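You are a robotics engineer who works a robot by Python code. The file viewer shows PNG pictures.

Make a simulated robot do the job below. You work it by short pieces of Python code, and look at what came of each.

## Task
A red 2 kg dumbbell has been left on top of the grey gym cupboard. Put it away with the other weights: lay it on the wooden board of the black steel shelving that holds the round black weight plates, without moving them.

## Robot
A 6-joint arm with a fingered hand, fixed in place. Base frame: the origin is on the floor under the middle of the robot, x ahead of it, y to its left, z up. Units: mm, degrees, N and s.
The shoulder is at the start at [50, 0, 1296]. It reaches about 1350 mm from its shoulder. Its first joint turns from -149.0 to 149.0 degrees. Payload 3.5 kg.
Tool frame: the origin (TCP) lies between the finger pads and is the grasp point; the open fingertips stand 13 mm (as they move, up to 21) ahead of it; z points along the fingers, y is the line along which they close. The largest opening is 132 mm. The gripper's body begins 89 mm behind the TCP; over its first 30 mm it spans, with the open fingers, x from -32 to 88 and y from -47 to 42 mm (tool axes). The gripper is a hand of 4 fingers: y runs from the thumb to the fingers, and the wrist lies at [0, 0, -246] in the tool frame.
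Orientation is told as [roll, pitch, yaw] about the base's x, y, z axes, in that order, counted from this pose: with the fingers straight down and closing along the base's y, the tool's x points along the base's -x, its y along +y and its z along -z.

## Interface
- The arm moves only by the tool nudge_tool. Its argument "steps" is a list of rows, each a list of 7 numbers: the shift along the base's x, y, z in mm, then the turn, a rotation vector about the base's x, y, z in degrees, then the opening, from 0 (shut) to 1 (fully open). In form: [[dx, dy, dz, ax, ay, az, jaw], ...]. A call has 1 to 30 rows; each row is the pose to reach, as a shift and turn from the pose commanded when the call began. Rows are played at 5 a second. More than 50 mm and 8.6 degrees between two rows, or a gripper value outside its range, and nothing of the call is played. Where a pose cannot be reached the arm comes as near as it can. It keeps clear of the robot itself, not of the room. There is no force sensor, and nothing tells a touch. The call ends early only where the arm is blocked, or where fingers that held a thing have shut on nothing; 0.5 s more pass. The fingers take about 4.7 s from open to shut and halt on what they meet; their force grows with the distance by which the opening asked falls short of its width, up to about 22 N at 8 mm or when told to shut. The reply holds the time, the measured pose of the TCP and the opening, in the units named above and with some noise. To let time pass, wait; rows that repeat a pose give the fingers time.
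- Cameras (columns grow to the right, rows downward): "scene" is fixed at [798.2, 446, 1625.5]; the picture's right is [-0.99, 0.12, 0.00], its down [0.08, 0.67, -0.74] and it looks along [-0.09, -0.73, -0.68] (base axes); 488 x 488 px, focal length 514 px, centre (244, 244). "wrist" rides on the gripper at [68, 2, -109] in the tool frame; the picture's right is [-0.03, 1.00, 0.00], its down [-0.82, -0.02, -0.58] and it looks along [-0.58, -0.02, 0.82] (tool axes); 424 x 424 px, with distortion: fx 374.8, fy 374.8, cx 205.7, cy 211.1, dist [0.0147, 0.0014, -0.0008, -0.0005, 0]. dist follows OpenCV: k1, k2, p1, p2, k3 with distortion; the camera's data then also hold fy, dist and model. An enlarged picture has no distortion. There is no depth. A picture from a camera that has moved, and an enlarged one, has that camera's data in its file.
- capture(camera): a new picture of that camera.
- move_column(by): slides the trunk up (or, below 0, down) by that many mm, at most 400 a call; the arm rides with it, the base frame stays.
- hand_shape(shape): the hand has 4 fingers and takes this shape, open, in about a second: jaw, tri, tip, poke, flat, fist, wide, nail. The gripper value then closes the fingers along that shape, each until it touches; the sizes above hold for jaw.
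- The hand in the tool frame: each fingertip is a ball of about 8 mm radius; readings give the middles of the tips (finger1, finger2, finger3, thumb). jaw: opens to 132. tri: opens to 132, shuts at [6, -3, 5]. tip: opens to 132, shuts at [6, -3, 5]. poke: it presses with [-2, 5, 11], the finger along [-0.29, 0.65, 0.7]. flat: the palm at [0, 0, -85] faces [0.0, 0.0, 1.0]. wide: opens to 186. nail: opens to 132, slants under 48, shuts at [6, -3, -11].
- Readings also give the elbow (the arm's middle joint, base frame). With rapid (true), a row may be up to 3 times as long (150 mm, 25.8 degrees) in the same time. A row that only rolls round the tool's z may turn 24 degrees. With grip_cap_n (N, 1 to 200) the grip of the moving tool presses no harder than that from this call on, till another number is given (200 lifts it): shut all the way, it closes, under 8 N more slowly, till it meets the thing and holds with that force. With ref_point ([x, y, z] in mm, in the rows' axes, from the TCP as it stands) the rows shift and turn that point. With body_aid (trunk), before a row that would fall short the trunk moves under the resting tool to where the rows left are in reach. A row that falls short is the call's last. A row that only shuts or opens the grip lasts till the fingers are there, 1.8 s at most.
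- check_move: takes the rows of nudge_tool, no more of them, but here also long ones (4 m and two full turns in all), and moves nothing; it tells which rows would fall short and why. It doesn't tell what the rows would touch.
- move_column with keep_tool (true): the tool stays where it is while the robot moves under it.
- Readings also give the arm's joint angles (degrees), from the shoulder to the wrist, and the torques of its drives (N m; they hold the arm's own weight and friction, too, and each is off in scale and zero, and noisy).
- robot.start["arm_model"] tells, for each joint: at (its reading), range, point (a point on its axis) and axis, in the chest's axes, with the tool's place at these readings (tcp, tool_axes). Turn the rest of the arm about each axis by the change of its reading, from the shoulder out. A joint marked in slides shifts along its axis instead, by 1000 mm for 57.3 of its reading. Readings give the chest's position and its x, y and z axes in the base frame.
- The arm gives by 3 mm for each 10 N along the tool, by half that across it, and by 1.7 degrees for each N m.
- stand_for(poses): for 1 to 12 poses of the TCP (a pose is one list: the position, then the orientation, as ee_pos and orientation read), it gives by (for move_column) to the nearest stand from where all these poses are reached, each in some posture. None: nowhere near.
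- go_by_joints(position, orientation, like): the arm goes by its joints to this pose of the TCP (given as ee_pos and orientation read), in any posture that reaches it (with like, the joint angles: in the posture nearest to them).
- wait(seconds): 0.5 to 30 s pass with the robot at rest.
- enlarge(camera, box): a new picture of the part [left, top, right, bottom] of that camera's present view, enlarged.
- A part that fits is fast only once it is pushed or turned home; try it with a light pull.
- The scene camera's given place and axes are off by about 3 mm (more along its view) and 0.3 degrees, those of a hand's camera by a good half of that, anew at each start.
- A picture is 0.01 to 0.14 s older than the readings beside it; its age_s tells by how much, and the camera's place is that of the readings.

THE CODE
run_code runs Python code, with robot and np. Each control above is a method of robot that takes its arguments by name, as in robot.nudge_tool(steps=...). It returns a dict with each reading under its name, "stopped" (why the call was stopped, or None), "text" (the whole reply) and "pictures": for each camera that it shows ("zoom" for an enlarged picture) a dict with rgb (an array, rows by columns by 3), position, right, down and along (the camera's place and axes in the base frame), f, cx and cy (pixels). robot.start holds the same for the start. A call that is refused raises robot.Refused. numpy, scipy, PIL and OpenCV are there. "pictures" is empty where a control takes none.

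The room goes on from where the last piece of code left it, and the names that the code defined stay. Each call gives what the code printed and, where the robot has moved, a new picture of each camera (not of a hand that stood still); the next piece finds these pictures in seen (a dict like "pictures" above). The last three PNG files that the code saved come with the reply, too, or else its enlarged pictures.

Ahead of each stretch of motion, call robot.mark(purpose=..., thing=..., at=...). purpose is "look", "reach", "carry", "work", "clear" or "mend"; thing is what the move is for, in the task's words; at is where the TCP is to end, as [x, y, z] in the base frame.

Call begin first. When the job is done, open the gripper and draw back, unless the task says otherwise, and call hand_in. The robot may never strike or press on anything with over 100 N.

Request:
begin()

```text
The code runs in /workdir/runs/start0.
t: 0.0
ee_pos: [228.1, -664.2, 1048.3]
orientation: [0.0, 0.0, 0.0]
width: 131.8
shape: jaw
fingertips: [[18.2, 73.9, 5.0], [-18.3, 74.2, 4.6], [-18.2, -73.9, 5.2], [18.3, -74.4, 5.0]]
joint angles: [75.0, 0.0, 5.9, 5.9, 0.0, -89.9, -165.0]
joint torques: [-0.1, -0.07, -2.1, -1.6, -0.06, -0.12, 0.0]
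elbow: [203.6, -565.0, 1292.8]
trunk travel left (down, up): [-961.0, 9.0]
chest position: [1.4, -1.6, 1295.5]
chest axes: [[1.0, -0.0002, -0.0005], [0.0002, 1.0, 0.0012], [0.0005, -0.0012, 1.0]]
at 0 s; pictures: scene, wrist
```

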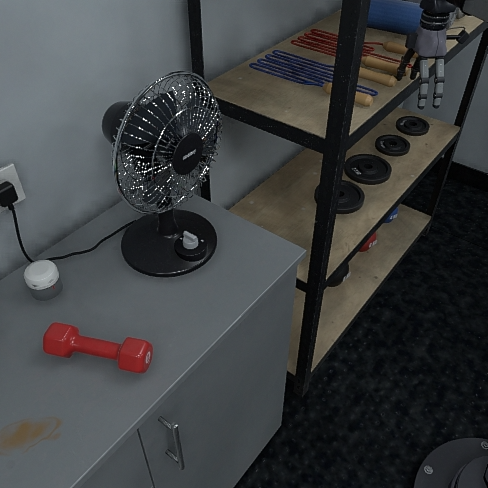

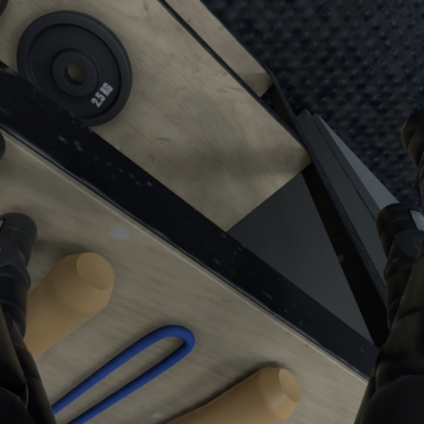

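```python
import json
s=robot.start
for k,v in s.items():
    if k not in('pictures',): print(k, v)
for c,p in s['pictures'].items():
    print(c,{k:v for k,v in p.items() if k!='rgb'})
from PIL import Image
Image.fromarray(s['pictures']['scene']['rgb']).resize((1464,1464),Image.LANCZOS).save('scene0.png')
Image.fromarray(s['pictures']['wrist']['rgb']).resize((1272,1272),Image.LANCZOS).save('wrist0.png')
```

```text
stopped None
text t: 0.0
ee_pos: [228.1, -664.2, 1048.3]
orientation: [0.0, 0.0, 0.0]
width: 131.8
shape: jaw
fingertips: [[18.2, 73.9, 5.0], [-18.3, 74.2, 4.6], [-18.2, -73.9, 5.2], [18.3, -74.4, 5.0]]
joint angles: [75.0, 0.0, 5.9, 5.9, 0.0, -89.9, -165.0]
joint torques: [-0.1, -0.07, -2.1, -1.6, -0.06, -0.12, 0.0]
elbow: [203.6, -565.0, 1292.8]
trunk travel left (down, up): [-961.0, 9.0]
chest position: [1.4, -1.6, 1295.5]
chest axes: [[1.0, -0.0002, -0.0005], [0.0002, 1.0, 0.0012], [0.0005, -0.0012, 1.0]]
t 0.0
ee_pos [228.1, -664.2, 1048.3]
orientation [0.0, 0.0, 0.0]
width 131.8
shape jaw
fingertips [[18.2, 73.9, 5.0], [-18.3, 74.2, 4.6], [-18.2, -73.9, 5.2], [18.3, -74.4, 5.0]]
joint angles [75.0, 0.0, 5.9, 5.9, 0.0, -89.9, -165.0]
joint torques [-0.1, -0.07, -2.1, -1.6, -0.06, -0.12, 0.0]
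elbow [203.6, -565.0, 1292.8]
trunk travel left (down, up) [-961.0, 9.0]
chest position [1.4, -1.6, 1295.5]
chest axes [[1.0, -0.0002, -0.0005], [0.0002, 1.0, 0.0012], [0.0005, -0.0012, 1.0]]
arm_model {'at': [74.98, 0.0, 5.9, 5.9, 0.01, -89.9, -164.96], 'range': [[-147.0, 147.0], [0.0, 0.0], [0.0, 18.0], [0.0, 18.0], [-164.0, 164.0], [-115.0, 115.0], [-172.0, 172.0]], 'point': [[49.4, 1.2, -110.0], [49.4, 1.4, 0.0], [169.4, -445.7, 0.6], [201.2, -564.5, 0.8], [201.2, -564.5, 0.8], [227.2, -661.0, 0.9], [227.2, -661.2, -64.1]], 'axis': [[0.0005, -0.0012, -1.0], [0.0, 0.0, 0.0], [0.2592, -0.9658, 0.0013], [0.2592, -0.9658, 0.0013], [0.2592, -0.9658, 0.0013], [-0.9658, -0.2592, -0.0005], [0.0013, -0.0029, -1.0]], 'slides': [False, False, True, True, False, False, False], 'tcp': [227.5, -661.8, -245.4], 'tool_axes': [[-1.0, 0.0002, -0.0013], [0.0002, 1.0, -0.0029], [0.0013, -0.0029, -1.0]]}
scene {'position': array([ 798.2,  446. , 1625.5]), 'right': array([-0.9922,  0.1249,  0.    ]), 'down': array([ 0.0847,  0.6726, -0.7352]), 'along': array([-0.0918, -0.7294, -0.6779]), 'f': 514.1, 'cx': 244.0, 'cy': 244.0, 'age_s': 0.107}
wrist {'position': array([ 160.7, -662. , 1158.9]), 'right': array([ 0.027 ,  0.9997, -0.001 ]), 'down': array([ 0.8154, -0.0215,  0.5785]), 'along': array([ 0.5783, -0.0165, -0.8156]), 'f': 374.8, 'cx': 205.7, 'cy': 211.1, 'fy': 374.8, 'dist': array([ 0.0147,  0.0014, -0.0008, -0.0005,  0.    ]), 'model': 'radial', 'age_s': 0.106}
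at 0 s; pictures: scene0.png, wrist0.png
```

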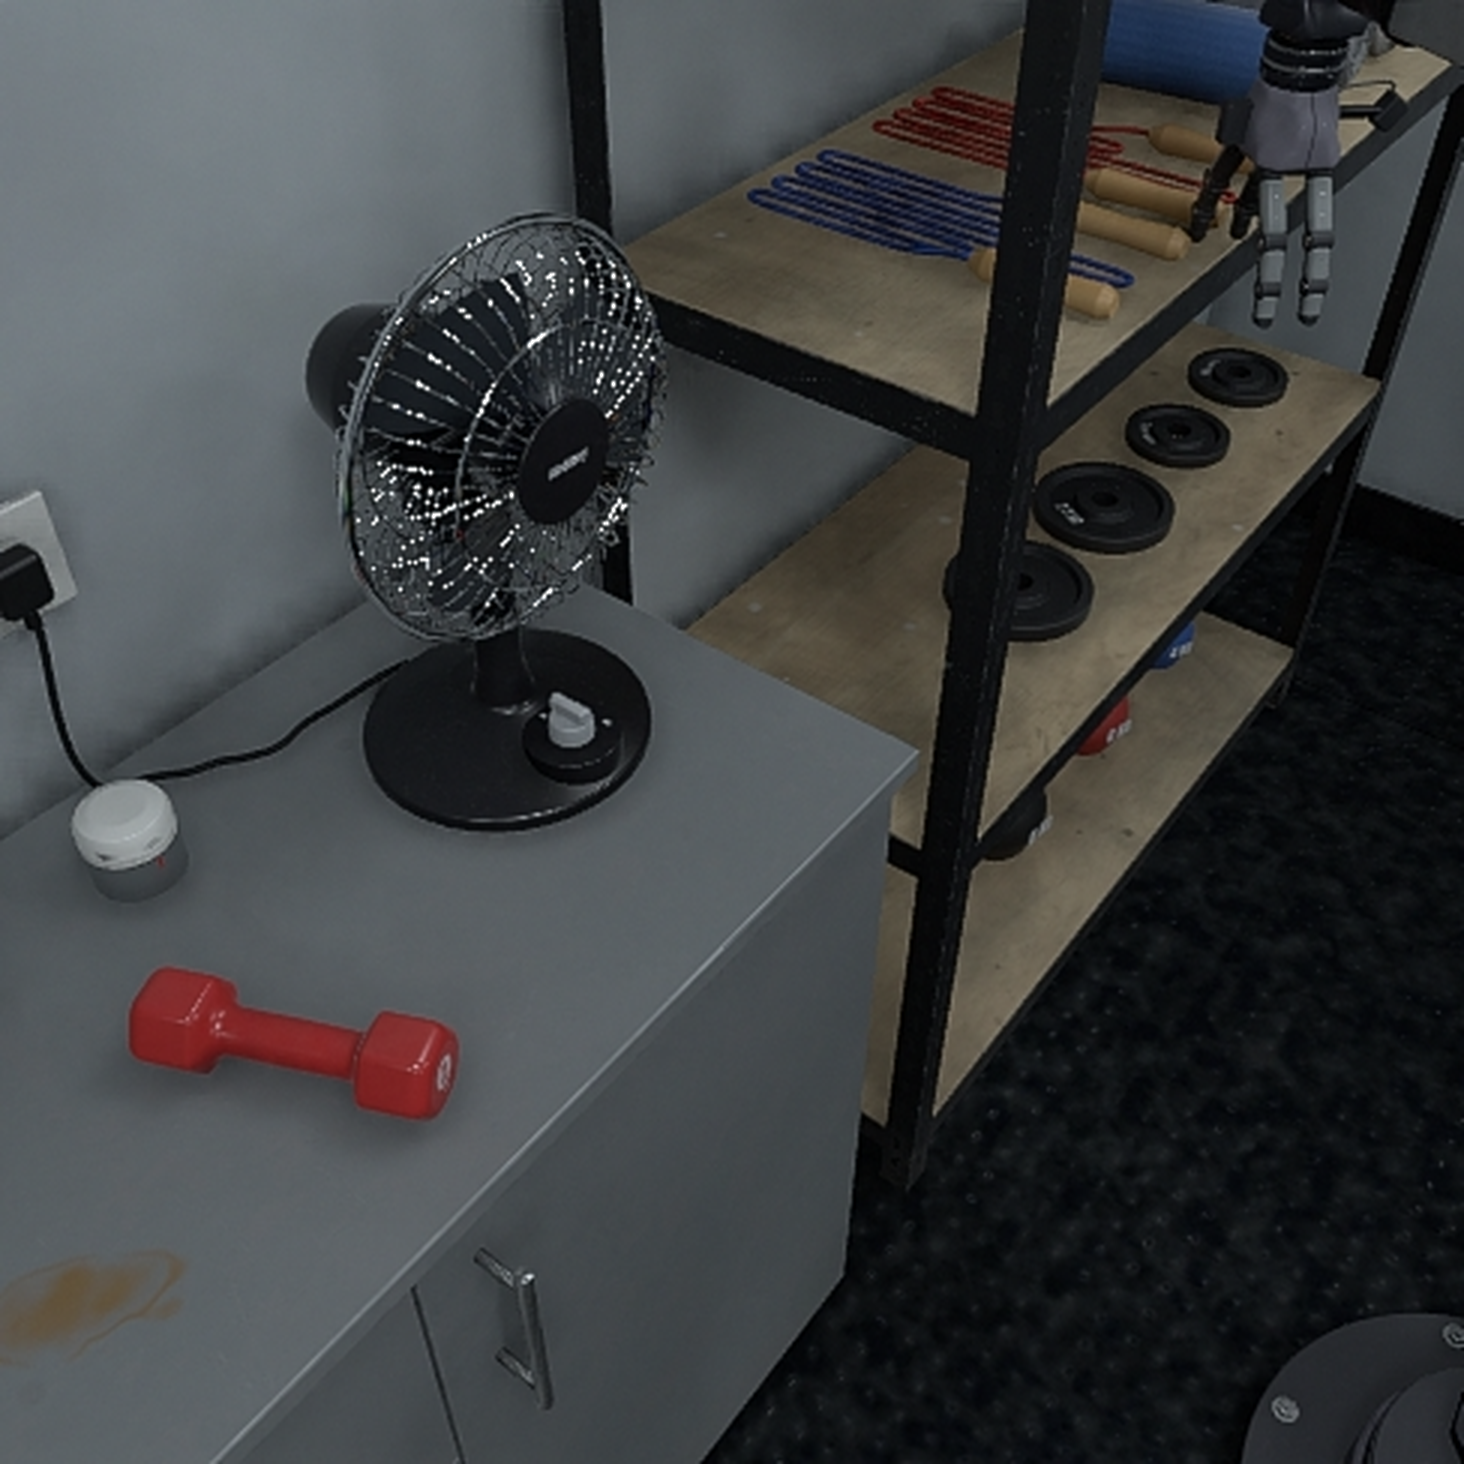

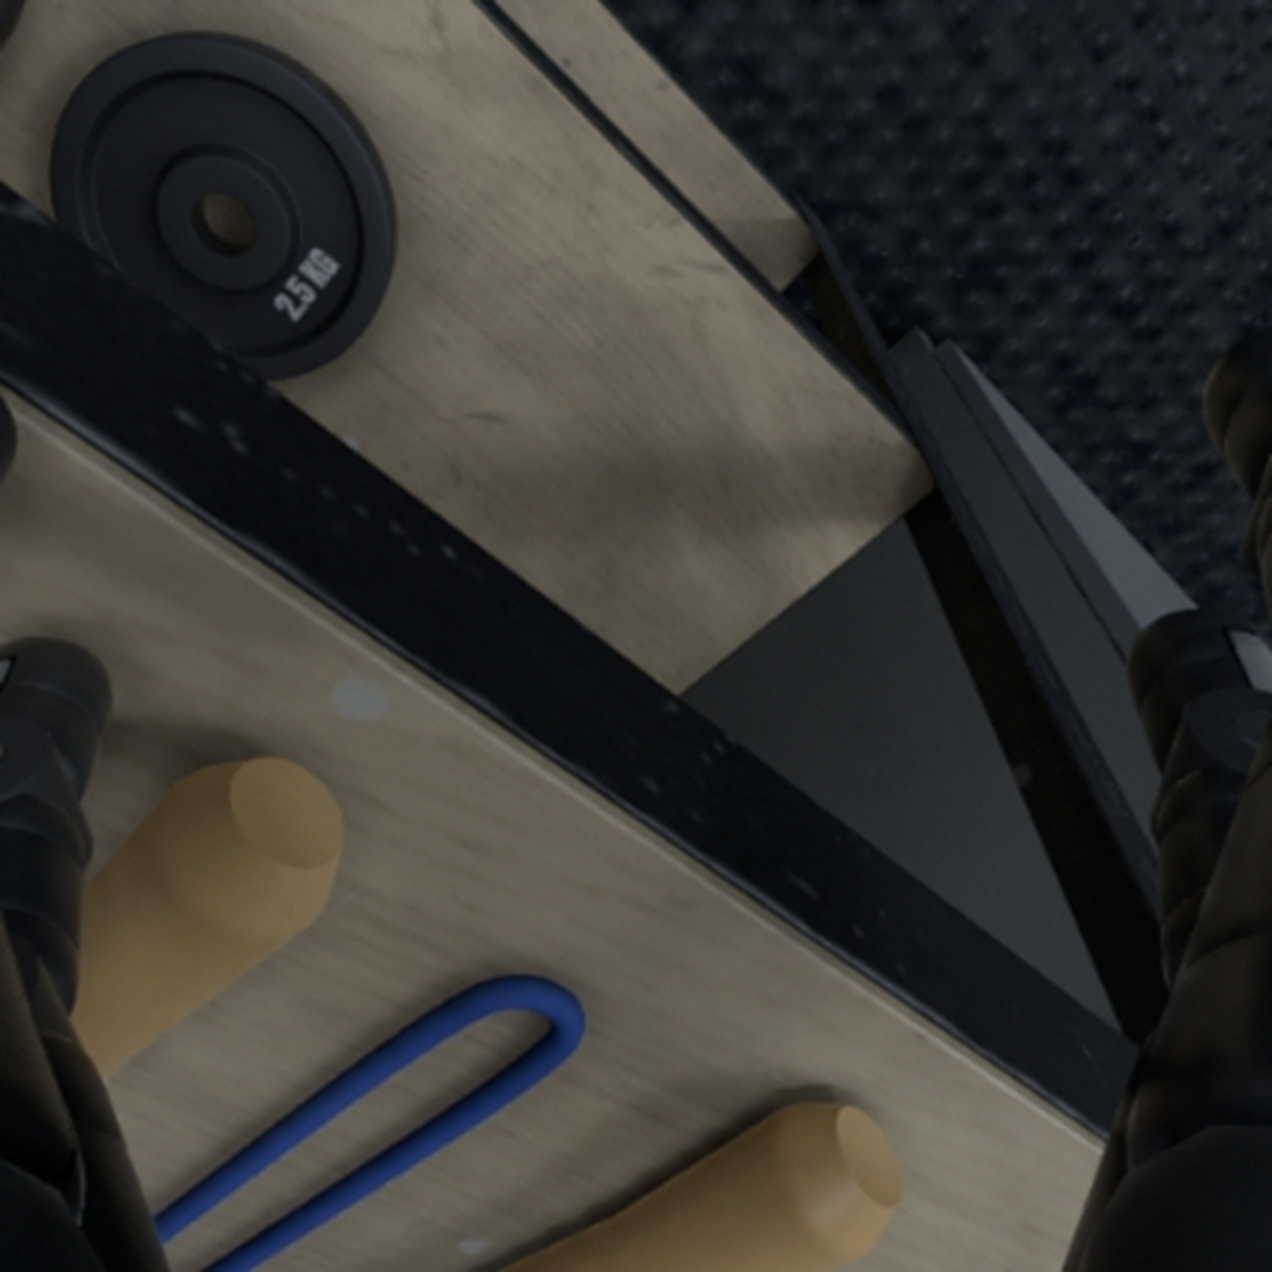

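```python
Z={}
for n,b in dict(db=[30,290,170,400],sh=[270,120,450,300],hand=[370,0,488,130]).items():
    r=robot.enlarge(camera='scene',box=b)
    p=r['pictures']['zoom'];Z[n]=p
    print(n,p['rgb'].shape,{k:v for k,v in p.items() if k!='rgb'})
    Image.fromarray(p['rgb']).resize((p['rgb'].shape[1]*2,p['rgb'].shape[0]*2),Image.LANCZOS).save(n+'.png')
```

```text
db (488, 488, 3) {'position': array([ 798.2,  446. , 1625.5]), 'right': array([-0.9922,  0.1249,  0.    ]), 'down': array([ 0.0847,  0.6726, -0.7352]), 'along': array([-0.0918, -0.7294, -0.6779]), 'f': 1792.0, 'cx': 745.9, 'cy': -108.1, 'age_s': 0.107}
sh (488, 488, 3) {'position': array([ 798.2,  446. , 1625.5]), 'right': array([-0.9922,  0.1249,  0.    ]), 'down': array([ 0.0847,  0.6726, -0.7352]), 'along': array([-0.0918, -0.7294, -0.6779]), 'f': 1393.8, 'cx': -70.5, 'cy': 336.2, 'age_s': 0.107}
hand (488, 488, 3) {'position': array([ 798.2,  446. , 1625.5]), 'right': array([-0.9922,  0.1249,  0.    ]), 'down': array([ 0.0847,  0.6726, -0.7352]), 'along': array([-0.0918, -0.7294, -0.6779]), 'f': 1929.8, 'cx': -427.9, 'cy': 915.9, 'age_s': 0.107}
at 0 s; pictures: db.png, sh.png, hand.png
```

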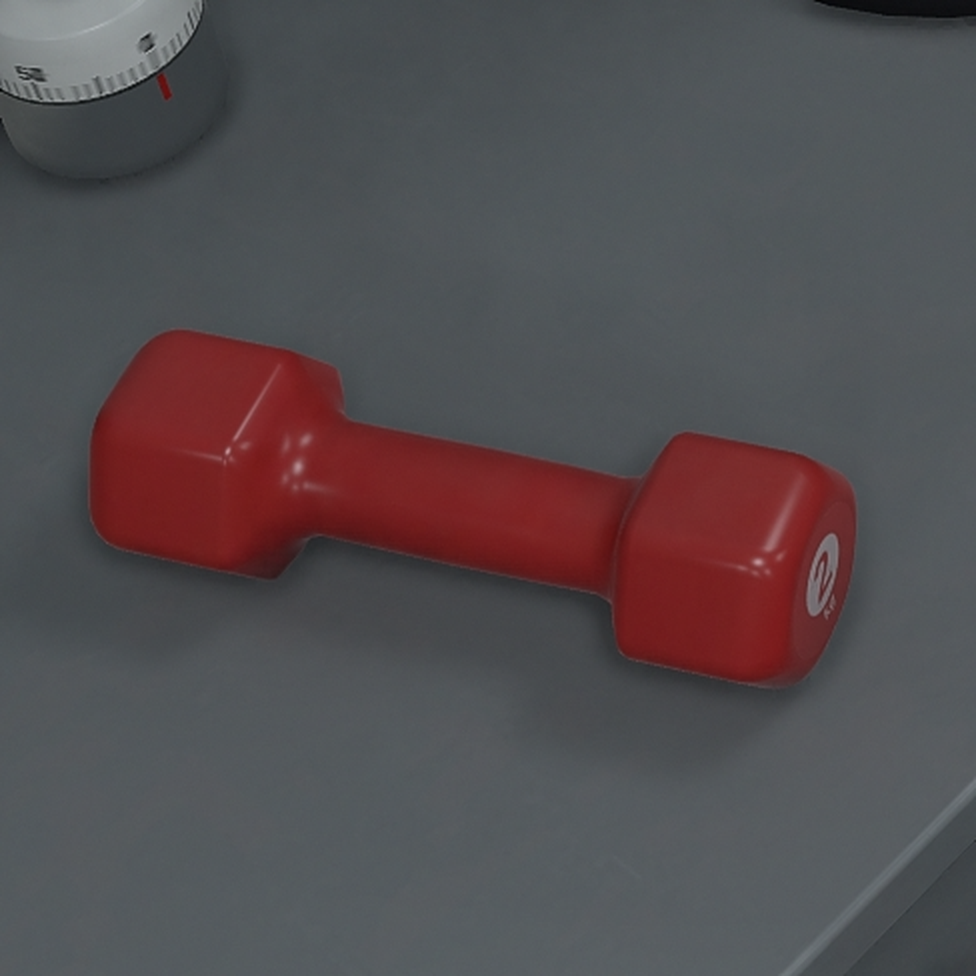

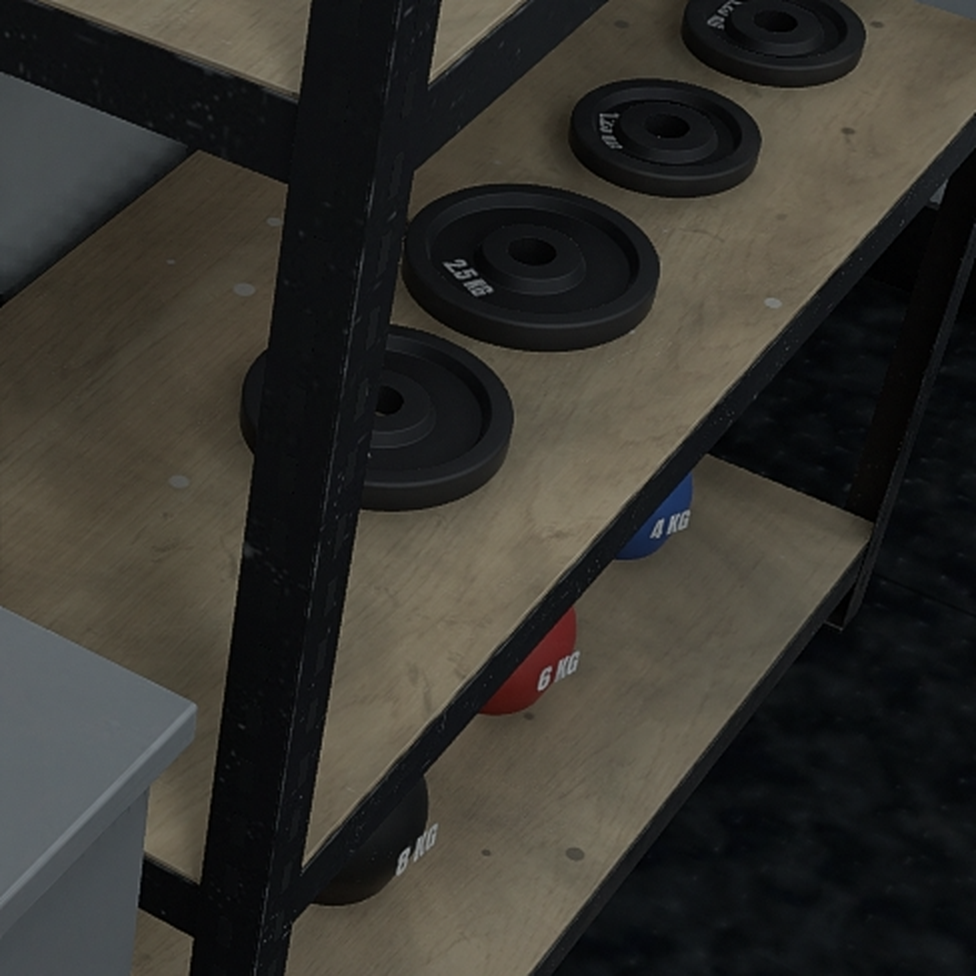

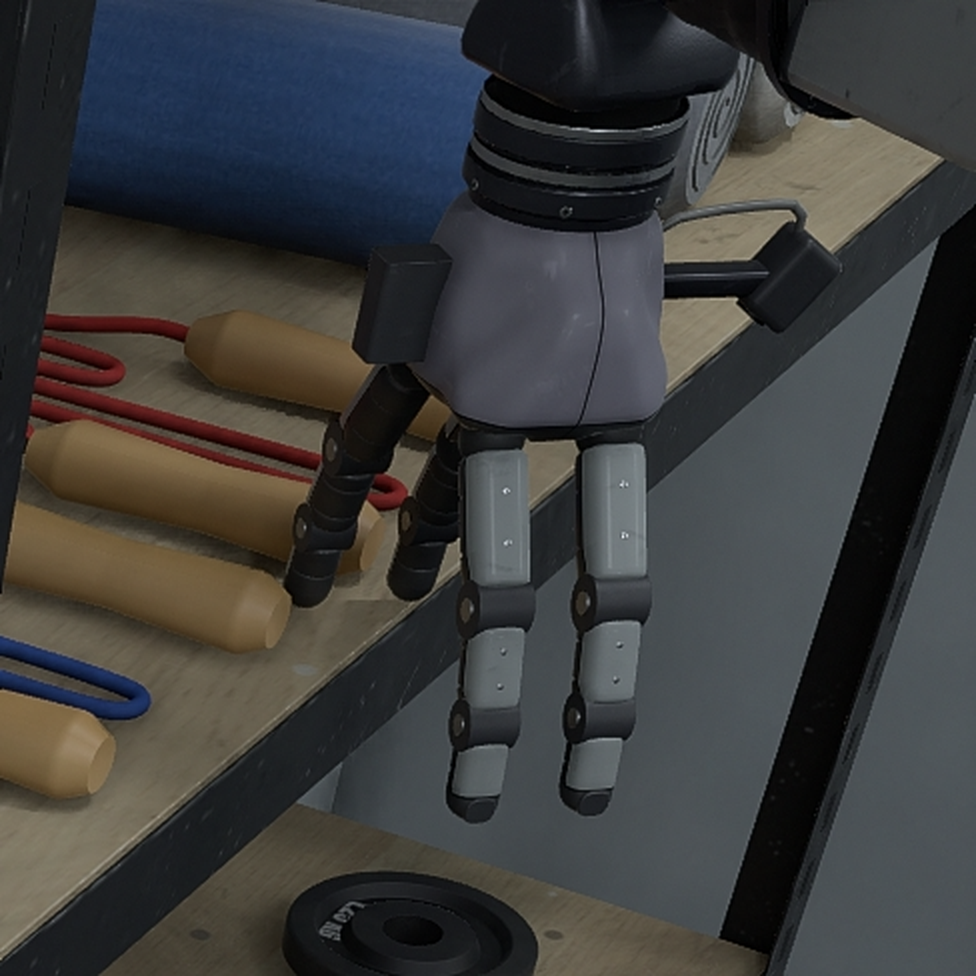

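```python
import cv2
from scipy.spatial.transform import Rotation as Rot
from scipy.optimize import least_squares
np.set_printoptions(precision=1,suppress=True)
S0=s['pictures']['scene'];W0=s['pictures']['wrist']
def ray(p,u,v,k=1):
    u=(u+.5)/k-.5;v=(v+.5)/k-.5
    fy=p.get('fy',p['f'])
    if 'dist' in p and p['dist'] is not None:
        K=np.array([[p['f'],0,p['cx']],[0,fy,p['cy']],[0,0,1]])
        x,y=cv2.undistortPoints(np.array([[[u,v]]],float),K,np.array(p['dist'],float))[0,0]
    else: x=(u-p['cx'])/p['f'];y=(v-p['cy'])/fy
    d=x*np.array(p['right'])+y*np.array(p['down'])+np.array(p['along'])
    return np.array(p['position'],float),d/np.linalg.norm(d)
def tri(*rs):
    A=np.zeros((3,3));b=np.zeros(3)
    for o,d in rs:
        M=np.eye(3)-np.outer(d,d);A+=M;b+=M@o
    X=np.linalg.solve(A,b)
    return X,[round(float(np.linalg.norm(np.cross(X-o,d))),1) for o,d in rs]
def onz(r,z):
    o,d=r;return o+d*(z-o[2])/d[2]
def proj(p,X,k=1):
    X=np.atleast_2d(X)-p['position']
    z=X@p['along'];x=X@p['right']/z;y=X@p['down']/z
    if 'dist' in p and p['dist'] is not None:
        k1,k2,p1,p2,k3=p['dist'];r2=x*x+y*y;f=1+k1*r2+k2*r2*r2
        x,y=x*f+2*p1*x*y+p2*(r2+2*x*x),y*f+p1*(r2+2*y*y)+2*p2*x*y
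    return (np.c_[x*p['f']+p['cx'],y*p.get('fy',p['f'])+p['cy']]+.5)*k-.5
print('top spot',tri(ray(W0,358,699,3),ray(Z['hand'],303,669,2)))
print('handle end',tri(ray(W0,285,813,3),ray(Z['hand'],277,620,2)))
print('handle end2',tri(ray(W0,868,1157,3),ray(Z['hand'],100,765,2)))
print('hole',tri(ray(W0,224,216,3),ray(Z['sh'],380,401,2)))
print('spot',tri(ray(W0,350,442,3),ray(Z['sh'],179,482,2)))
print('mark',tri(ray(W0,690,268,3),ray(Z['sh'],425,682,2)))
print('low spot',tri(ray(W0,567,62,3),ray(Z['sh'],486,852,2)))
# check fingertip projection
R0=np.diag([-1,1,-1.])
tips=np.array(s['ee_pos'])+np.array(s['fingertips'])@R0.T
print(proj(Z['hand'],tips,2))
print('post foot',onz(ray(S0,908,1190,3),0),'far foot',onz(ray(S0,1278,708,3),0))
print('cupb foot',onz(ray(S0,845,1275,3),0))
```

```text
top spot (array([ 261.8, -703.9, 1035.8]), [3.6, 3.6])
handle end (array([ 270.8, -712.8, 1049.2]), [3.5, 3.5])
handle end2 (array([ 359.7, -623.7, 1048.6]), [3.1, 3.1])
hole (array([ 310.8, -860.8,  595.2]), [4.5, 4.5])
spot (array([ 441.7, -825.6,  573.1]), [4.2, 4.2])
mark (array([ 345.4, -632.1,  578.3]), [2.9, 2.9])
low spot (array([ 270.5, -693.7,  375.3]), [7.4, 7.4])
[[600.3 810.8]
 [488.6 817.1]
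 [323.1 608.8]
 [426.2 601.7]]
post foot [ 472.9 -490.2   -0. ] far foot [ -285.  -1253.2     0. ]
cupb foot [ 565.4 -394.2    0. ]
at 0 s; pictures: none, as the robot has not moved
```

```python
for n,b in dict(foot=[240,330,340,430],corner=[250,215,340,305],fan=[80,50,310,280]).items():
    r=robot.enlarge(camera='scene',box=b)
    p=r['pictures']['zoom'];Z[n]=p
    im=(255*(p['rgb']/255.)**0.6).astype(np.uint8)
    Image.fromarray(im).resize((976,976),Image.LANCZOS).save(n+'.png')
```

```text
at 0 s; pictures: foot.png, corner.png, fan.png
```

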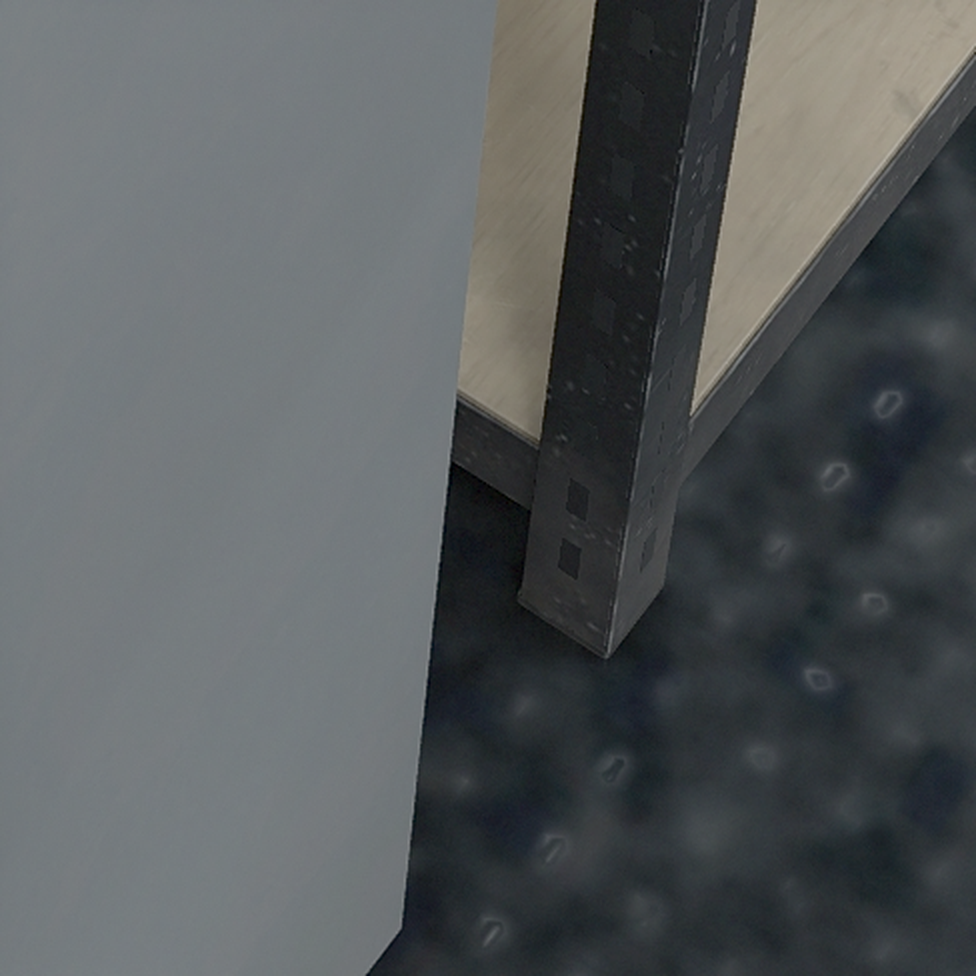

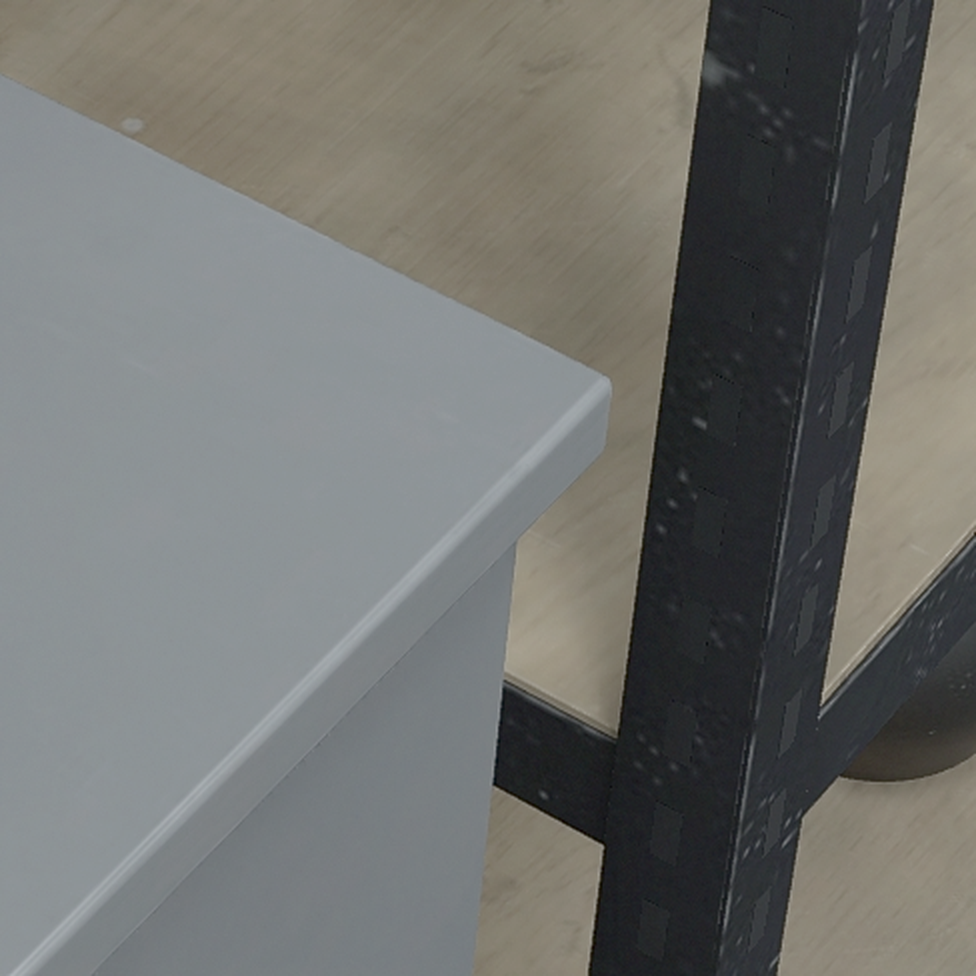

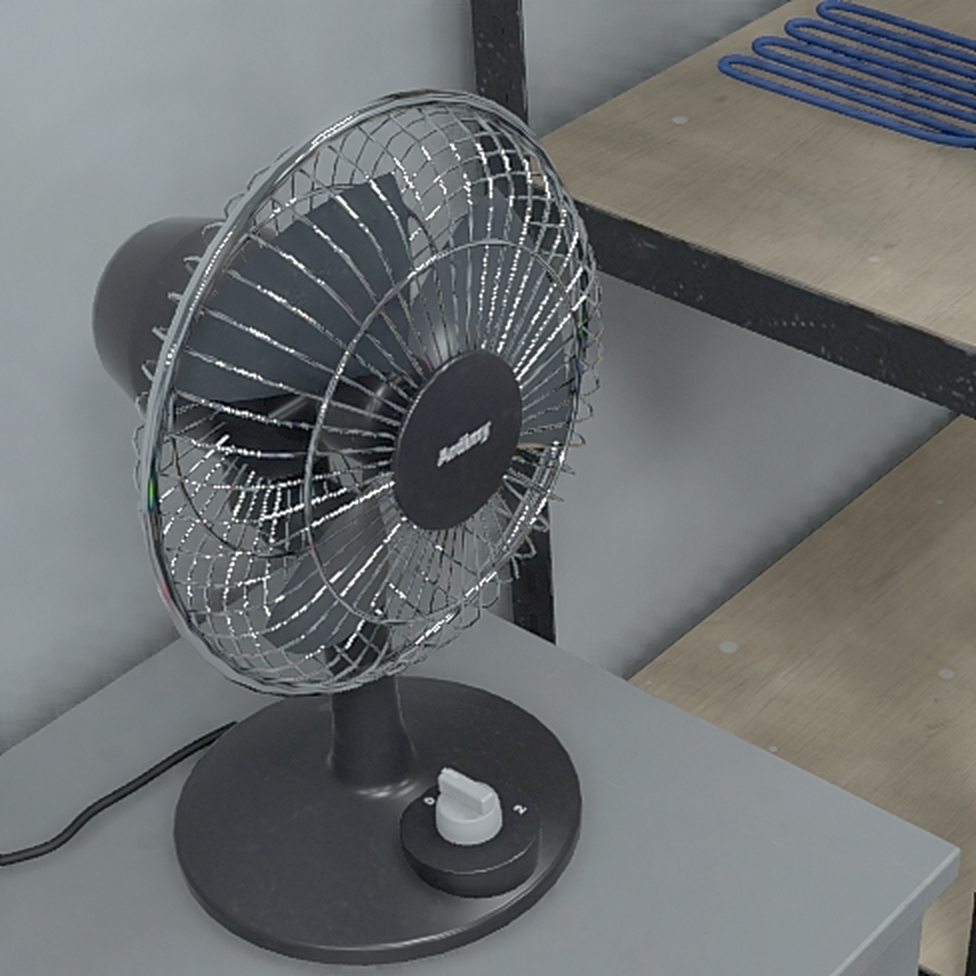

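```python
def ray(p,u,v,k=1):
    u=(u+.5)/k;v=(v+.5)/k
    fy=p.get('fy',p['f'])
    if p.get('dist') is not None:
        K=np.array([[p['f'],0,p['cx']],[0,fy,p['cy']],[0,0,1]])
        x,y=cv2.undistortPoints(np.array([[[u,v]]],float),K,np.array(p['dist'],float))[0,0]
    else: x=(u-p['cx'])/p['f'];y=(v-p['cy'])/fy
    d=x*np.array(p['right'])+y*np.array(p['down'])+np.array(p['along'])
    return np.array(p['position'],float),d/np.linalg.norm(d)
def proj(p,X,k=1):
    X=np.atleast_2d(X)-p['position']
    z=X@p['along'];x=X@p['right']/z;y=X@p['down']/z
    if p.get('dist') is not None:
        k1,k2,p1,p2,k3=p['dist'];r2=x*x+y*y;f=1+k1*r2+k2*r2*r2
        x,y=x*f+2*p1*x*y+p2*(r2+2*x*x),y*f+p1*(r2+2*y*y)+2*p2*x*y
    return (np.c_[x*p['f']+p['cx'],y*p.get('fy',p['f'])+p['cy']])*k-.5
def corr(p,x):
    q=dict(p);R=Rot.from_rotvec(np.radians(x[:3])).as_matrix()
    for k in('right','down','along'):q[k]=R@p[k]
    q['position']=p['position']+x[3:6];return q
pairs=[((358,699),'hand',(303,669)),((285,813),'hand',(277,620)),((868,1157),'hand',(100,765)),((224,216),'sh',(380,401)),((350,442),'sh',(179,482))]
tipobs=np.array([(587,794),(473,800),(308,586),(411,580)])
def res(x):
    out=list((proj(corr(Z['hand'],x),tips,2)-tipobs).ravel()/5)
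    for w,n,z in pairs:
        (o1,d1),(o2,d2)=ray(corr(W0,x[6:]),*w,3),ray(corr(Z[n],x),*z,2)
        nn=np.cross(d1,d2);out.append((o1-o2)@nn/np.linalg.norm(nn)/1.5)
    return np.r_[out,x[:3]/.25,x[3:6]/3,x[6:9]/.2,x[9:]/2]
sol=least_squares(res,np.zeros(12));cx_=sol.x
print(np.round(cx_,2).tolist(),sol.fun)
C=lambda p:corr(p,cx_)
for w,n,z in pairs: print(tri(ray(corr(W0,cx_[6:]),*w,3),ray(C(Z[n]),*z,2)))
pf=onz(ray(C(Z['foot']),608,657,2),0);print('post',pf,onz(ray(C(Z['foot']),665,588,2),0),onz(ray(C(Z['foot']),518,601,2),0))
cf=onz(ray(C(Z['foot']),402,930,2),0);print('cup foot',cf)
vert=lambda P:(P,np.array([0,0,1.]))
print('cup top',tri(vert(cf),ray(C(Z['corner']),517,535,2)))
for z in(570,580):
  print(z,'mid front edge',onz(ray(C(Z['sh']),304,868,2),z),onz(ray(C(Z['sh']),975,113,2),z), 'wrist',onz(ray(W0,472,0,3),z),onz(ray(W0,918,452,3),z))
for z in(1025,1030,1035):
  print(z,'top front edge',onz(ray(C(Z['hand']),10,968,2),z),onz(ray(C(Z['hand']),942,163,2),z), 'wrist',onz(ray(W0,0,380,3),z),onz(ray(W0,1105,1142,3),z))
for z in(750,800,850,900):
  print(z,'cup corner',onz(ray(C(Z['corner']),608,380,2),z),onz(ray(C(S0),215,1460,3),z),'fan',onz(ray(C(S0),508,735,3),z),'db',onz(ray(C(Z['db']),475,508,2),z+31))
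```

```text
[0.21, 0.01, -0.17, -0.76, 0.33, -0.56, -0.0, 0.02, 0.03, -0.31, 0.42, -0.57] [-0.3 -0.5  0.2 -0.4  0.2  0.8  0.2  0.5 -0.  -0.  -0.3  0.2 -0.2  0.8
  0.  -0.7 -0.3  0.1 -0.2 -0.   0.1  0.1 -0.2  0.2 -0.3]
(array([ 259.5, -701.1, 1033.3]), [0.0, 0.0])
(array([ 268.3, -709.9, 1047. ]), [0.0, 0.0])
(array([ 357.2, -621.2, 1046.3]), [0.2, 0.2])
(array([ 308.5, -858. ,  590.6]), [0.2, 0.2])
(array([ 439.6, -822. ,  569.9]), [0.1, 0.1])
post [ 470.8 -476.9    0. ] [ 444.3 -501.6   -0. ] [ 498.5 -503.2    0. ]
cup foot [ 563.3 -383.2    0. ]
cup top (array([ 563.1, -383.1,  767.8]), [0.2, 0.2])
570 mid front edge [ 442.3 -503.1  570. ] [ -208.5 -1157.3   570. ] wrist [ 222.2 -730.3  570. ] [ 455.4 -497.   570. ]
580 mid front edge [ 445.7 -494.1  580. ] [ -198.9 -1142.1   580. ] wrist [ 221.1 -729.1  580. ] [ 450.3 -499.8  580. ]
1025 top front edge [ 407.2 -539.8 1025. ] [ -182.1 -1136.2  1025. ] wrist [ 214.8 -740.9 1025. ] [ 391.7 -564.  1025. ]
1030 top front edge [ 410.4 -531.6 1030. ] [ -173.9 -1123.   1030. ] wrist [ 212.8 -738.  1030. ] [ 383.1 -567.7 1030. ]
1035 top front edge [ 413.7 -523.4 1035. ] [ -165.7 -1109.8  1035. ] wrist [ 210.8 -735.  1035. ] [ 374.5 -571.3 1035. ]
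750 cup corner [ 527.3 -446.5  750. ] [1035.2   62.4  750. ] fan [ 861.5 -507.3  750. ] db [1006.  -191.5  781. ]
800 cup corner [ 542.7 -395.5  800. ] [1021.6   84.3  800. ] fan [ 857.8 -452.8  800. ] db [ 993.6 -153.7  831. ]
850 cup corner [ 558.2 -344.5  850. ] [1008.1  106.2  850. ] fan [ 854.2 -398.3  850. ] db [ 981.2 -115.9  881. ]
900 cup corner [ 573.6 -293.4  900. ] [994.5 128.2 900. ] fan [ 850.5 -343.8  900. ] db [968.9 -78.1 931. ]
at 0 s; pictures: none, as the robot has not moved
```

```python
U=np.array([-1,-1,0])/2**.5;V=np.array([1,-1,0])/2**.5
uv=lambda P:np.array([np.dot(P,U),np.dot(P,V),P[2]])
D=C(Z['db'])
for a,b,z in [((228,458),(765,573),860),((180,330),(800,453),860),((110,545),(760,685),830),((360,425),(620,478),840),((330,537),(600,595),820)]:
    A,B=onz(ray(D,*a,2),z),onz(ray(D,*b,2),z);print(A,B,np.degrees(np.arctan2(*(A-B)[1::-1])))
print('end face',onz(ray(D,823,574,2),831))
def onv(r,v):
    o,d=r;return o+d*(v-o@V)/(d@V)
print('beam bottom',[uv(onv(ray(C(Z['hand']),*q,2),672)) for q in[(108,975),(290,803),(720,425),(940,232)]])
print('beam top',[uv(onv(ray(C(Z['hand']),*q,2),672)) for q in[(10,972),(942,165)]])
print('beam bottom wrist',[uv(onv(ray(W0,*q,3),672)) for q in[(0,182),(678,695),(1135,1045)]])
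# fan rim
F=C(Z['fan']);rim=[(440,92),(350,118),(260,185),(195,275),(150,390),(140,490),(165,600),(230,675),(320,696),(520,125),(570,200),(590,290)]
base=onz(ray(F,372,770,2),825);print('fan neck',base)
def fr(x):
    n=np.array([np.cos(x[3])*np.cos(x[4]),np.sin(x[3])*np.cos(x[4]),np.sin(x[4])]);o=[]
    for q in rim:
        p,d=ray(F,*q,2);P=p+d*((x[:3]-p)@n)/(d@n);o.append(np.linalg.norm(P-x[:3])-x[5])
    o.append(np.cross(x[:3]-base,n)[2]);o.append(x[4]*10)
    return o
f=least_squares(fr,[830,-420,1050,2.4,0,130]);print(f.x,np.degrees(f.x[3:5]),f.fun)
from scipy.interpolate import CubicSpline,PchipInterpolator
SH=np.array([51,0.])
pol=lambda r,t,z:[SH[0]+r*np.cos(np.radians(t)),SH[1]+r*np.sin(np.radians(t)),z]
def path(way,n,ramp=(.2,.2)):
    # way: rows [x,y,z,yaw,jaw]
    way=np.array(way,float);L=np.r_[0,np.cumsum(np.linalg.norm(np.diff(way[:,:3],axis=0),axis=1))]
    sp=PchipInterpolator(L,way);ss=np.linspace(0,L[-1],2000);P=sp(ss)
    al=np.r_[0,np.cumsum(np.linalg.norm(np.diff(P[:,:3],axis=0),axis=1))]
    t=np.linspace(0,1,2001);v=np.minimum(1,np.minimum((t+1e-6)/ramp[0],(1-t+1e-6)/ramp[1]));c=np.cumsum(v);c=(c-c[0])/(c[-1]-c[0])
    return sp(np.interp(np.interp(np.arange(1,n+1)/n,t,c)*al[-1],al,ss))
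def rows(P,cur):
    return [[*(p[:3]-cur[:3]).tolist(),0,0,float(p[3]-cur[3]),float(np.clip(p[4],0,1))] for p in P]
cur=np.array([*s['ee_pos'],0,1.])
P1=path([cur,[*pol(590,-75.5,1052),0,1],[*pol(515,-66,1050),0,.9],[*pol(495,-49,1040),0,.8],[*pol(530,-30,1020),1,.7],[*pol(640,-16,990),2,.7],[*pol(750,-11,965),3,.7],[*pol(840,-10,950),4,.7]],30,(.18,.18))
print(P1,np.linalg.norm(np.diff(P1[:,:3],axis=0),axis=1).max())
print(robot.check_move(steps=rows(P1,cur))['text'])
```

```text
[1051.5 -156.   860. ] [ 912.  -102.2  860. ] -21.093416490014892
[1069.7 -200.8  860. ] [ 903.6 -138.6  860. ] -20.525891140815446
[1088.9 -154.7  830. ] [917.1 -89.4 830. ] -20.824402076284773
[1024.3 -178.4  840. ] [ 953.8 -151.8  840. ] -20.673169358165694
[1034.3 -157.4  820. ] [ 961.3 -129.4  820. ] -20.957199186995677
end face [ 901.2 -120.7  831. ]
beam bottom [array([177. , 672. , 983.2]), array([307.6, 672. , 988.7]), array([697.7, 672. , 989.6]), array([954.4, 672. , 990. ])]
beam top [array([  99.7,  672. , 1020. ]), array([ 921.9,  672. , 1027.6])]
beam bottom wrist [array([390.1, 672. , 990.3]), array([252.9, 672. , 988.8]), array([ 91.2, 672. , 988.8])]
fan neck [ 859.  -473.1  825. ]
[ 827.9 -440.5 1073.7    2.3    0.   144. ] [133.6   1. ] [ 1.4 -1.3 -0.7 -0.   1.   0.5 -0.5 -0.9  0.8  0.6 -0.8  0.   0.   0.2]
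[[ 226.1 -661.2 1048.5    0.     1. ]
 [ 220.5 -652.  1049.     0.     1. ]
 [ 212.4 -636.1 1050.     0.     1. ]
 [ 204.1 -612.5 1051.1    0.     1. ]
 [ 199.  -580.8 1051.9    0.     1. ]
 [ 205.3 -543.8 1051.8    0.     1. ]
 [ 225.8 -511.3 1051.2    0.     1. ]
 [ 250.7 -481.9 1050.4    0.     0.9]
 [ 276.5 -453.2 1049.1    0.     0.9]
 [ 305.4 -427.9 1046.9    0.     0.9]
 [ 335.9 -404.4 1044.1    0.     0.8]
 [ 366.4 -381.1 1041.     0.     0.8]
 [ 396.  -356.6 1037.6    0.     0.8]
 [ 425.1 -331.7 1033.6    0.2    0.8]
 [ 454.4 -307.  1029.2    0.5    0.7]
 [ 484.4 -283.3 1024.3    0.8    0.7]
 [ 515.6 -261.3 1019.1    1.     0.7]
 [ 547.3 -240.1 1013.4    1.2    0.7]
 [ 579.5 -219.8 1007.3    1.4    0.7]
 [ 612.4 -200.9 1000.8    1.6    0.7]
 [ 646.6 -184.3  993.9    1.9    0.7]
 [ 681.8 -170.5  986.8    2.1    0.7]
 [ 717.2 -157.3  979.3    2.4    0.7]
 [ 753.5 -146.9  971.6    2.7    0.7]
 [ 790.5 -143.1  964.4    3.     0.7]
 [ 822.1 -143.3  958.9    3.4    0.7]
 [ 846.7 -143.9  954.8    3.6    0.7]
 [ 864.3 -144.8  952.1    3.8    0.7]
 [ 874.8 -145.6  950.5    4.     0.7]
 [ 878.2 -145.9  950.     4.     0.7]] 38.54933159420487
would fall short: row 4, 5, 6, 7, 8, 11, 12, 13, 14, 15, 16, 17, 18, 19, 20, 21, 22, 23, 24, 25, 26, 27, 28, 29, 30 (row 4: the arm can't take that pose from this posture; short by 9.0 mm and 0.0 degrees; no clear posture reaches the last pose from here; with body_aid the robot looks for a place from which the rows are in reach)
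fingertips at the last pose, as now bent (base frame): [[855.0, -72.0, 946.0], [891.0, -69.0, 946.0], [901.0, -217.0, 946.0], [865.0, -220.0, 946.0]]
at 0 s; pictures: scene, wrist
```

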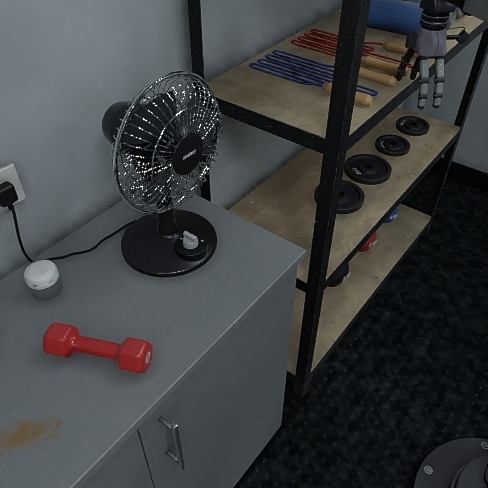

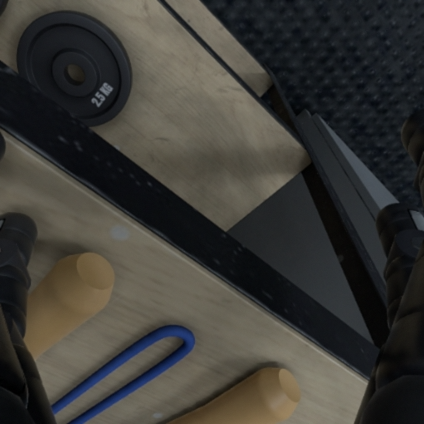

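```python
def chk(st,**k):
    t=robot.check_move(steps=st,**k)['text'];return t.split('\n')[0]
for dz in(5,2,-2,-5,-10,-20,-30,-50,-80):
    print(dz,chk([[-10,40,dz,0,0,0,1]]))
Q=P1.copy();Q[:,2]=cur[2]
print(chk(rows(Q,cur)))
for z in(1040,1000,950,826):
    print(z,robot.stand_for(poses=[[994,-154,z,0,0,-21]])['text'])
```

```text
5 would fall short: row 1 (row 1: the arm can't take that pose from this posture; short by 31.0 mm and 0.0 degrees; no clear posture reaches the last pose from here; with body_aid the robot looks for a place from which the rows are in reach)
2 would fall short: row 1 (row 1: the arm can't take that pose from this posture; short by 11.0 mm and 0.0 degrees; no clear posture reaches the last pose from here; with body_aid the robot looks for a place from which the rows are in reach)
-2 every row is in reach
-5 would fall short: row 1 (row 1: the arm can't take that pose from this posture; short by 21.0 mm and 0.0 degrees; no clear posture reaches the last pose from here; with body_aid the robot looks for a place from which the rows are in reach)
-10 would fall short: row 1 (row 1: the arm can't take that pose from this posture; short by 32.0 mm and 0.0 degrees; no clear posture reaches the last pose from here; with body_aid the robot looks for a place from which the rows are in reach)
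-20 would fall short: row 1 (row 1: the arm can't take that pose from this posture; short by 43.0 mm and 0.0 degrees; no clear posture reaches the last pose from here; with body_aid the robot looks for a place from which the rows are in reach)
-30 would fall short: row 1 (row 1: the arm can't take that pose from this posture; short by 49.0 mm and 0.0 degrees; no clear posture reaches the last pose from here; with body_aid the robot looks for a place from which the rows are in reach)
-50 would fall short: row 1 (row 1: the arm can't take that pose from this posture; short by 64.0 mm and 0.0 degrees; the last pose is in reach with the trunk moved by -50.0 mm; with body_aid the robot looks for a place from which the rows are in reach)
-80 would fall short: row 1 (row 1: the arm can't take that pose from this posture; short by 89.0 mm and 0.0 degrees; no clear posture reaches the last pose from here; with body_aid the robot looks for a place from which the rows are in reach)
every row is in reach
1040 by: None
1000 by: None
950 by: -100.0
826 by: None
at 0 s; pictures: scene, wrist
```

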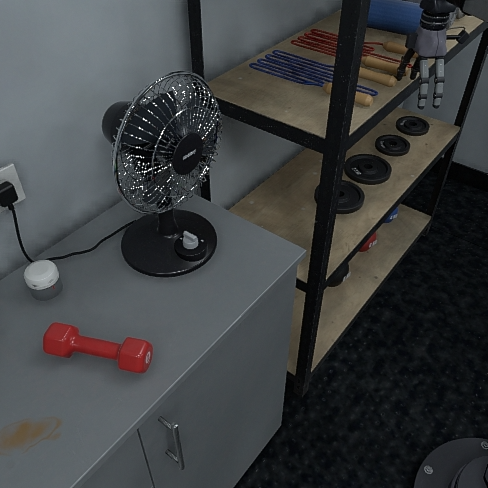

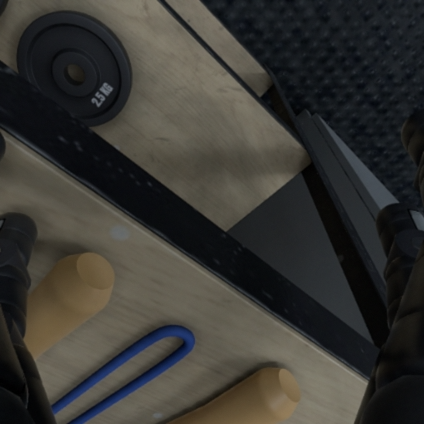

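```python
z=cur[2]
P1=path([cur,[*pol(600,-76,z),0,1],[*pol(520,-67,z),0,.9],[*pol(497,-49,z),-1,.75],[*pol(530,-30,z),-4,.65],[*pol(640,-16,z),-9,.6],[*pol(780,-10.5,z),-16,.6],[994,-154,z,-20.8,.6]],30,(.18,.18))
print(np.linalg.norm(np.diff(P1[:,:3],axis=0),axis=1).max())
st=rows(P1,cur);c=chk(st);print(c)
if c.startswith('every'):
    robot.mark(purpose='reach',thing='red dumbbell',at=[994,-154,826])
    r=robot.nudge_tool(steps=st);print(r['text']);cur=P1[-1].copy()
```

```text
42.98409079691547
every row is in reach
t: 6.5
ee_pos: [992.8, -152.8, 1049.3]
orientation: [-0.1, 0.2, -20.8]
width: 79.4
shape: jaw
fingertips: [[18.3, 47.6, 5.9], [-17.9, 46.9, 6.0], [-17.7, -47.4, 4.9], [18.2, -47.5, 5.9]]
joint angles: [9.2, 0.0, 13.6, 13.6, -0.1, -90.1, -78.4]
joint torques: [0.33, 0.0, -0.63, -0.54, 0.01, 0.07, -0.04]
elbow: [895.1, -132.8, 1295.6]
joints allow a turn about the tool's z of: [250.0, -90.0]
trunk travel left (down, up): [-961.0, 9.0]
chest position: [0.7, -1.0, 1295.5]
chest axes: [[1.0, 0.0, -0.0001], [0.0, 1.0, 0.0001], [0.0001, -0.0001, 1.0]]
at 6 s; pictures: scene, wrist
```

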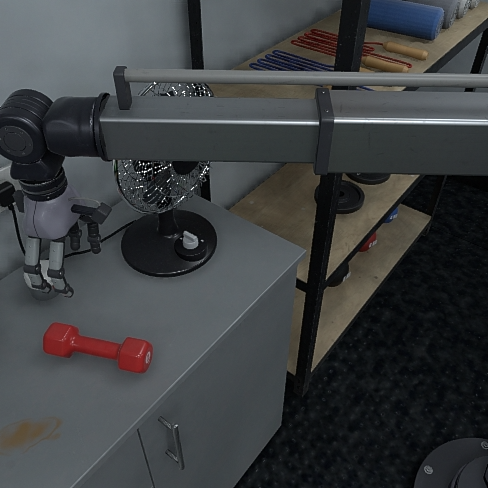

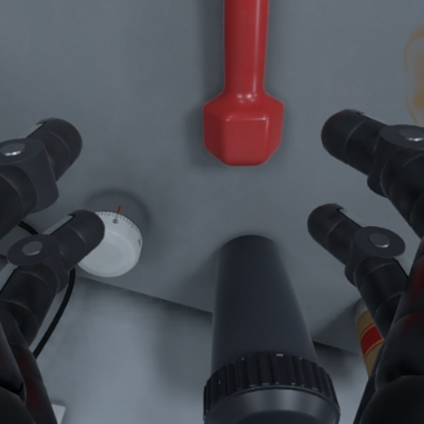

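```python
R1=r;W1=seen['wrist'];S1=seen['scene']
def zoom(n,cam,b,g=.75):
    p=robot.enlarge(camera=cam,box=b)['pictures']['zoom'];Z[n]=p
    im=(255*(p['rgb']/255.)**g).astype(np.uint8)
    Image.fromarray(im).resize((im.shape[1]*2,im.shape[0]*2),Image.LANCZOS).save(n+'.png')
    print(n,im.shape,{k:(np.round(v,4).tolist() if isinstance(v,np.ndarray) else v) for k,v in p.items() if k!='rgb'})
zoom('wdb','wrist',[150,0,330,180]);zoom('wall','wrist',[0,0,424,424]);zoom('hand1','scene',[0,55,250,305])
```

```text
wdb (424, 424, 3) {'position': [930.2, -127.4, 1159.9], 'right': [0.378, 0.9258, -0.001], 'down': [0.7567, -0.3083, 0.5763], 'along': [0.5333, -0.2187, -0.8171], 'f': 883.8, 'cx': 131.2, 'cy': 495.8, 'age_s': 0.12}
wall (424, 424, 3) {'position': [930.2, -127.4, 1159.9], 'right': [0.378, 0.9258, -0.001], 'down': [0.7567, -0.3083, 0.5763], 'along': [0.5333, -0.2187, -0.8171], 'f': 376.6, 'cx': 205.5, 'cy': 210.7, 'age_s': 0.12}
hand1 (488, 488, 3) {'position': [798.2, 446.0, 1625.5], 'right': [-0.9922, 0.1249, 0.0], 'down': [0.0847, 0.6726, -0.7352], 'along': [-0.0918, -0.7294, -0.6779], 'f': 1003.5, 'cx': 476.3, 'cy': 368.9, 'age_s': 0.12}
at 6 s; pictures: wdb.png, wall.png, hand1.png
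```

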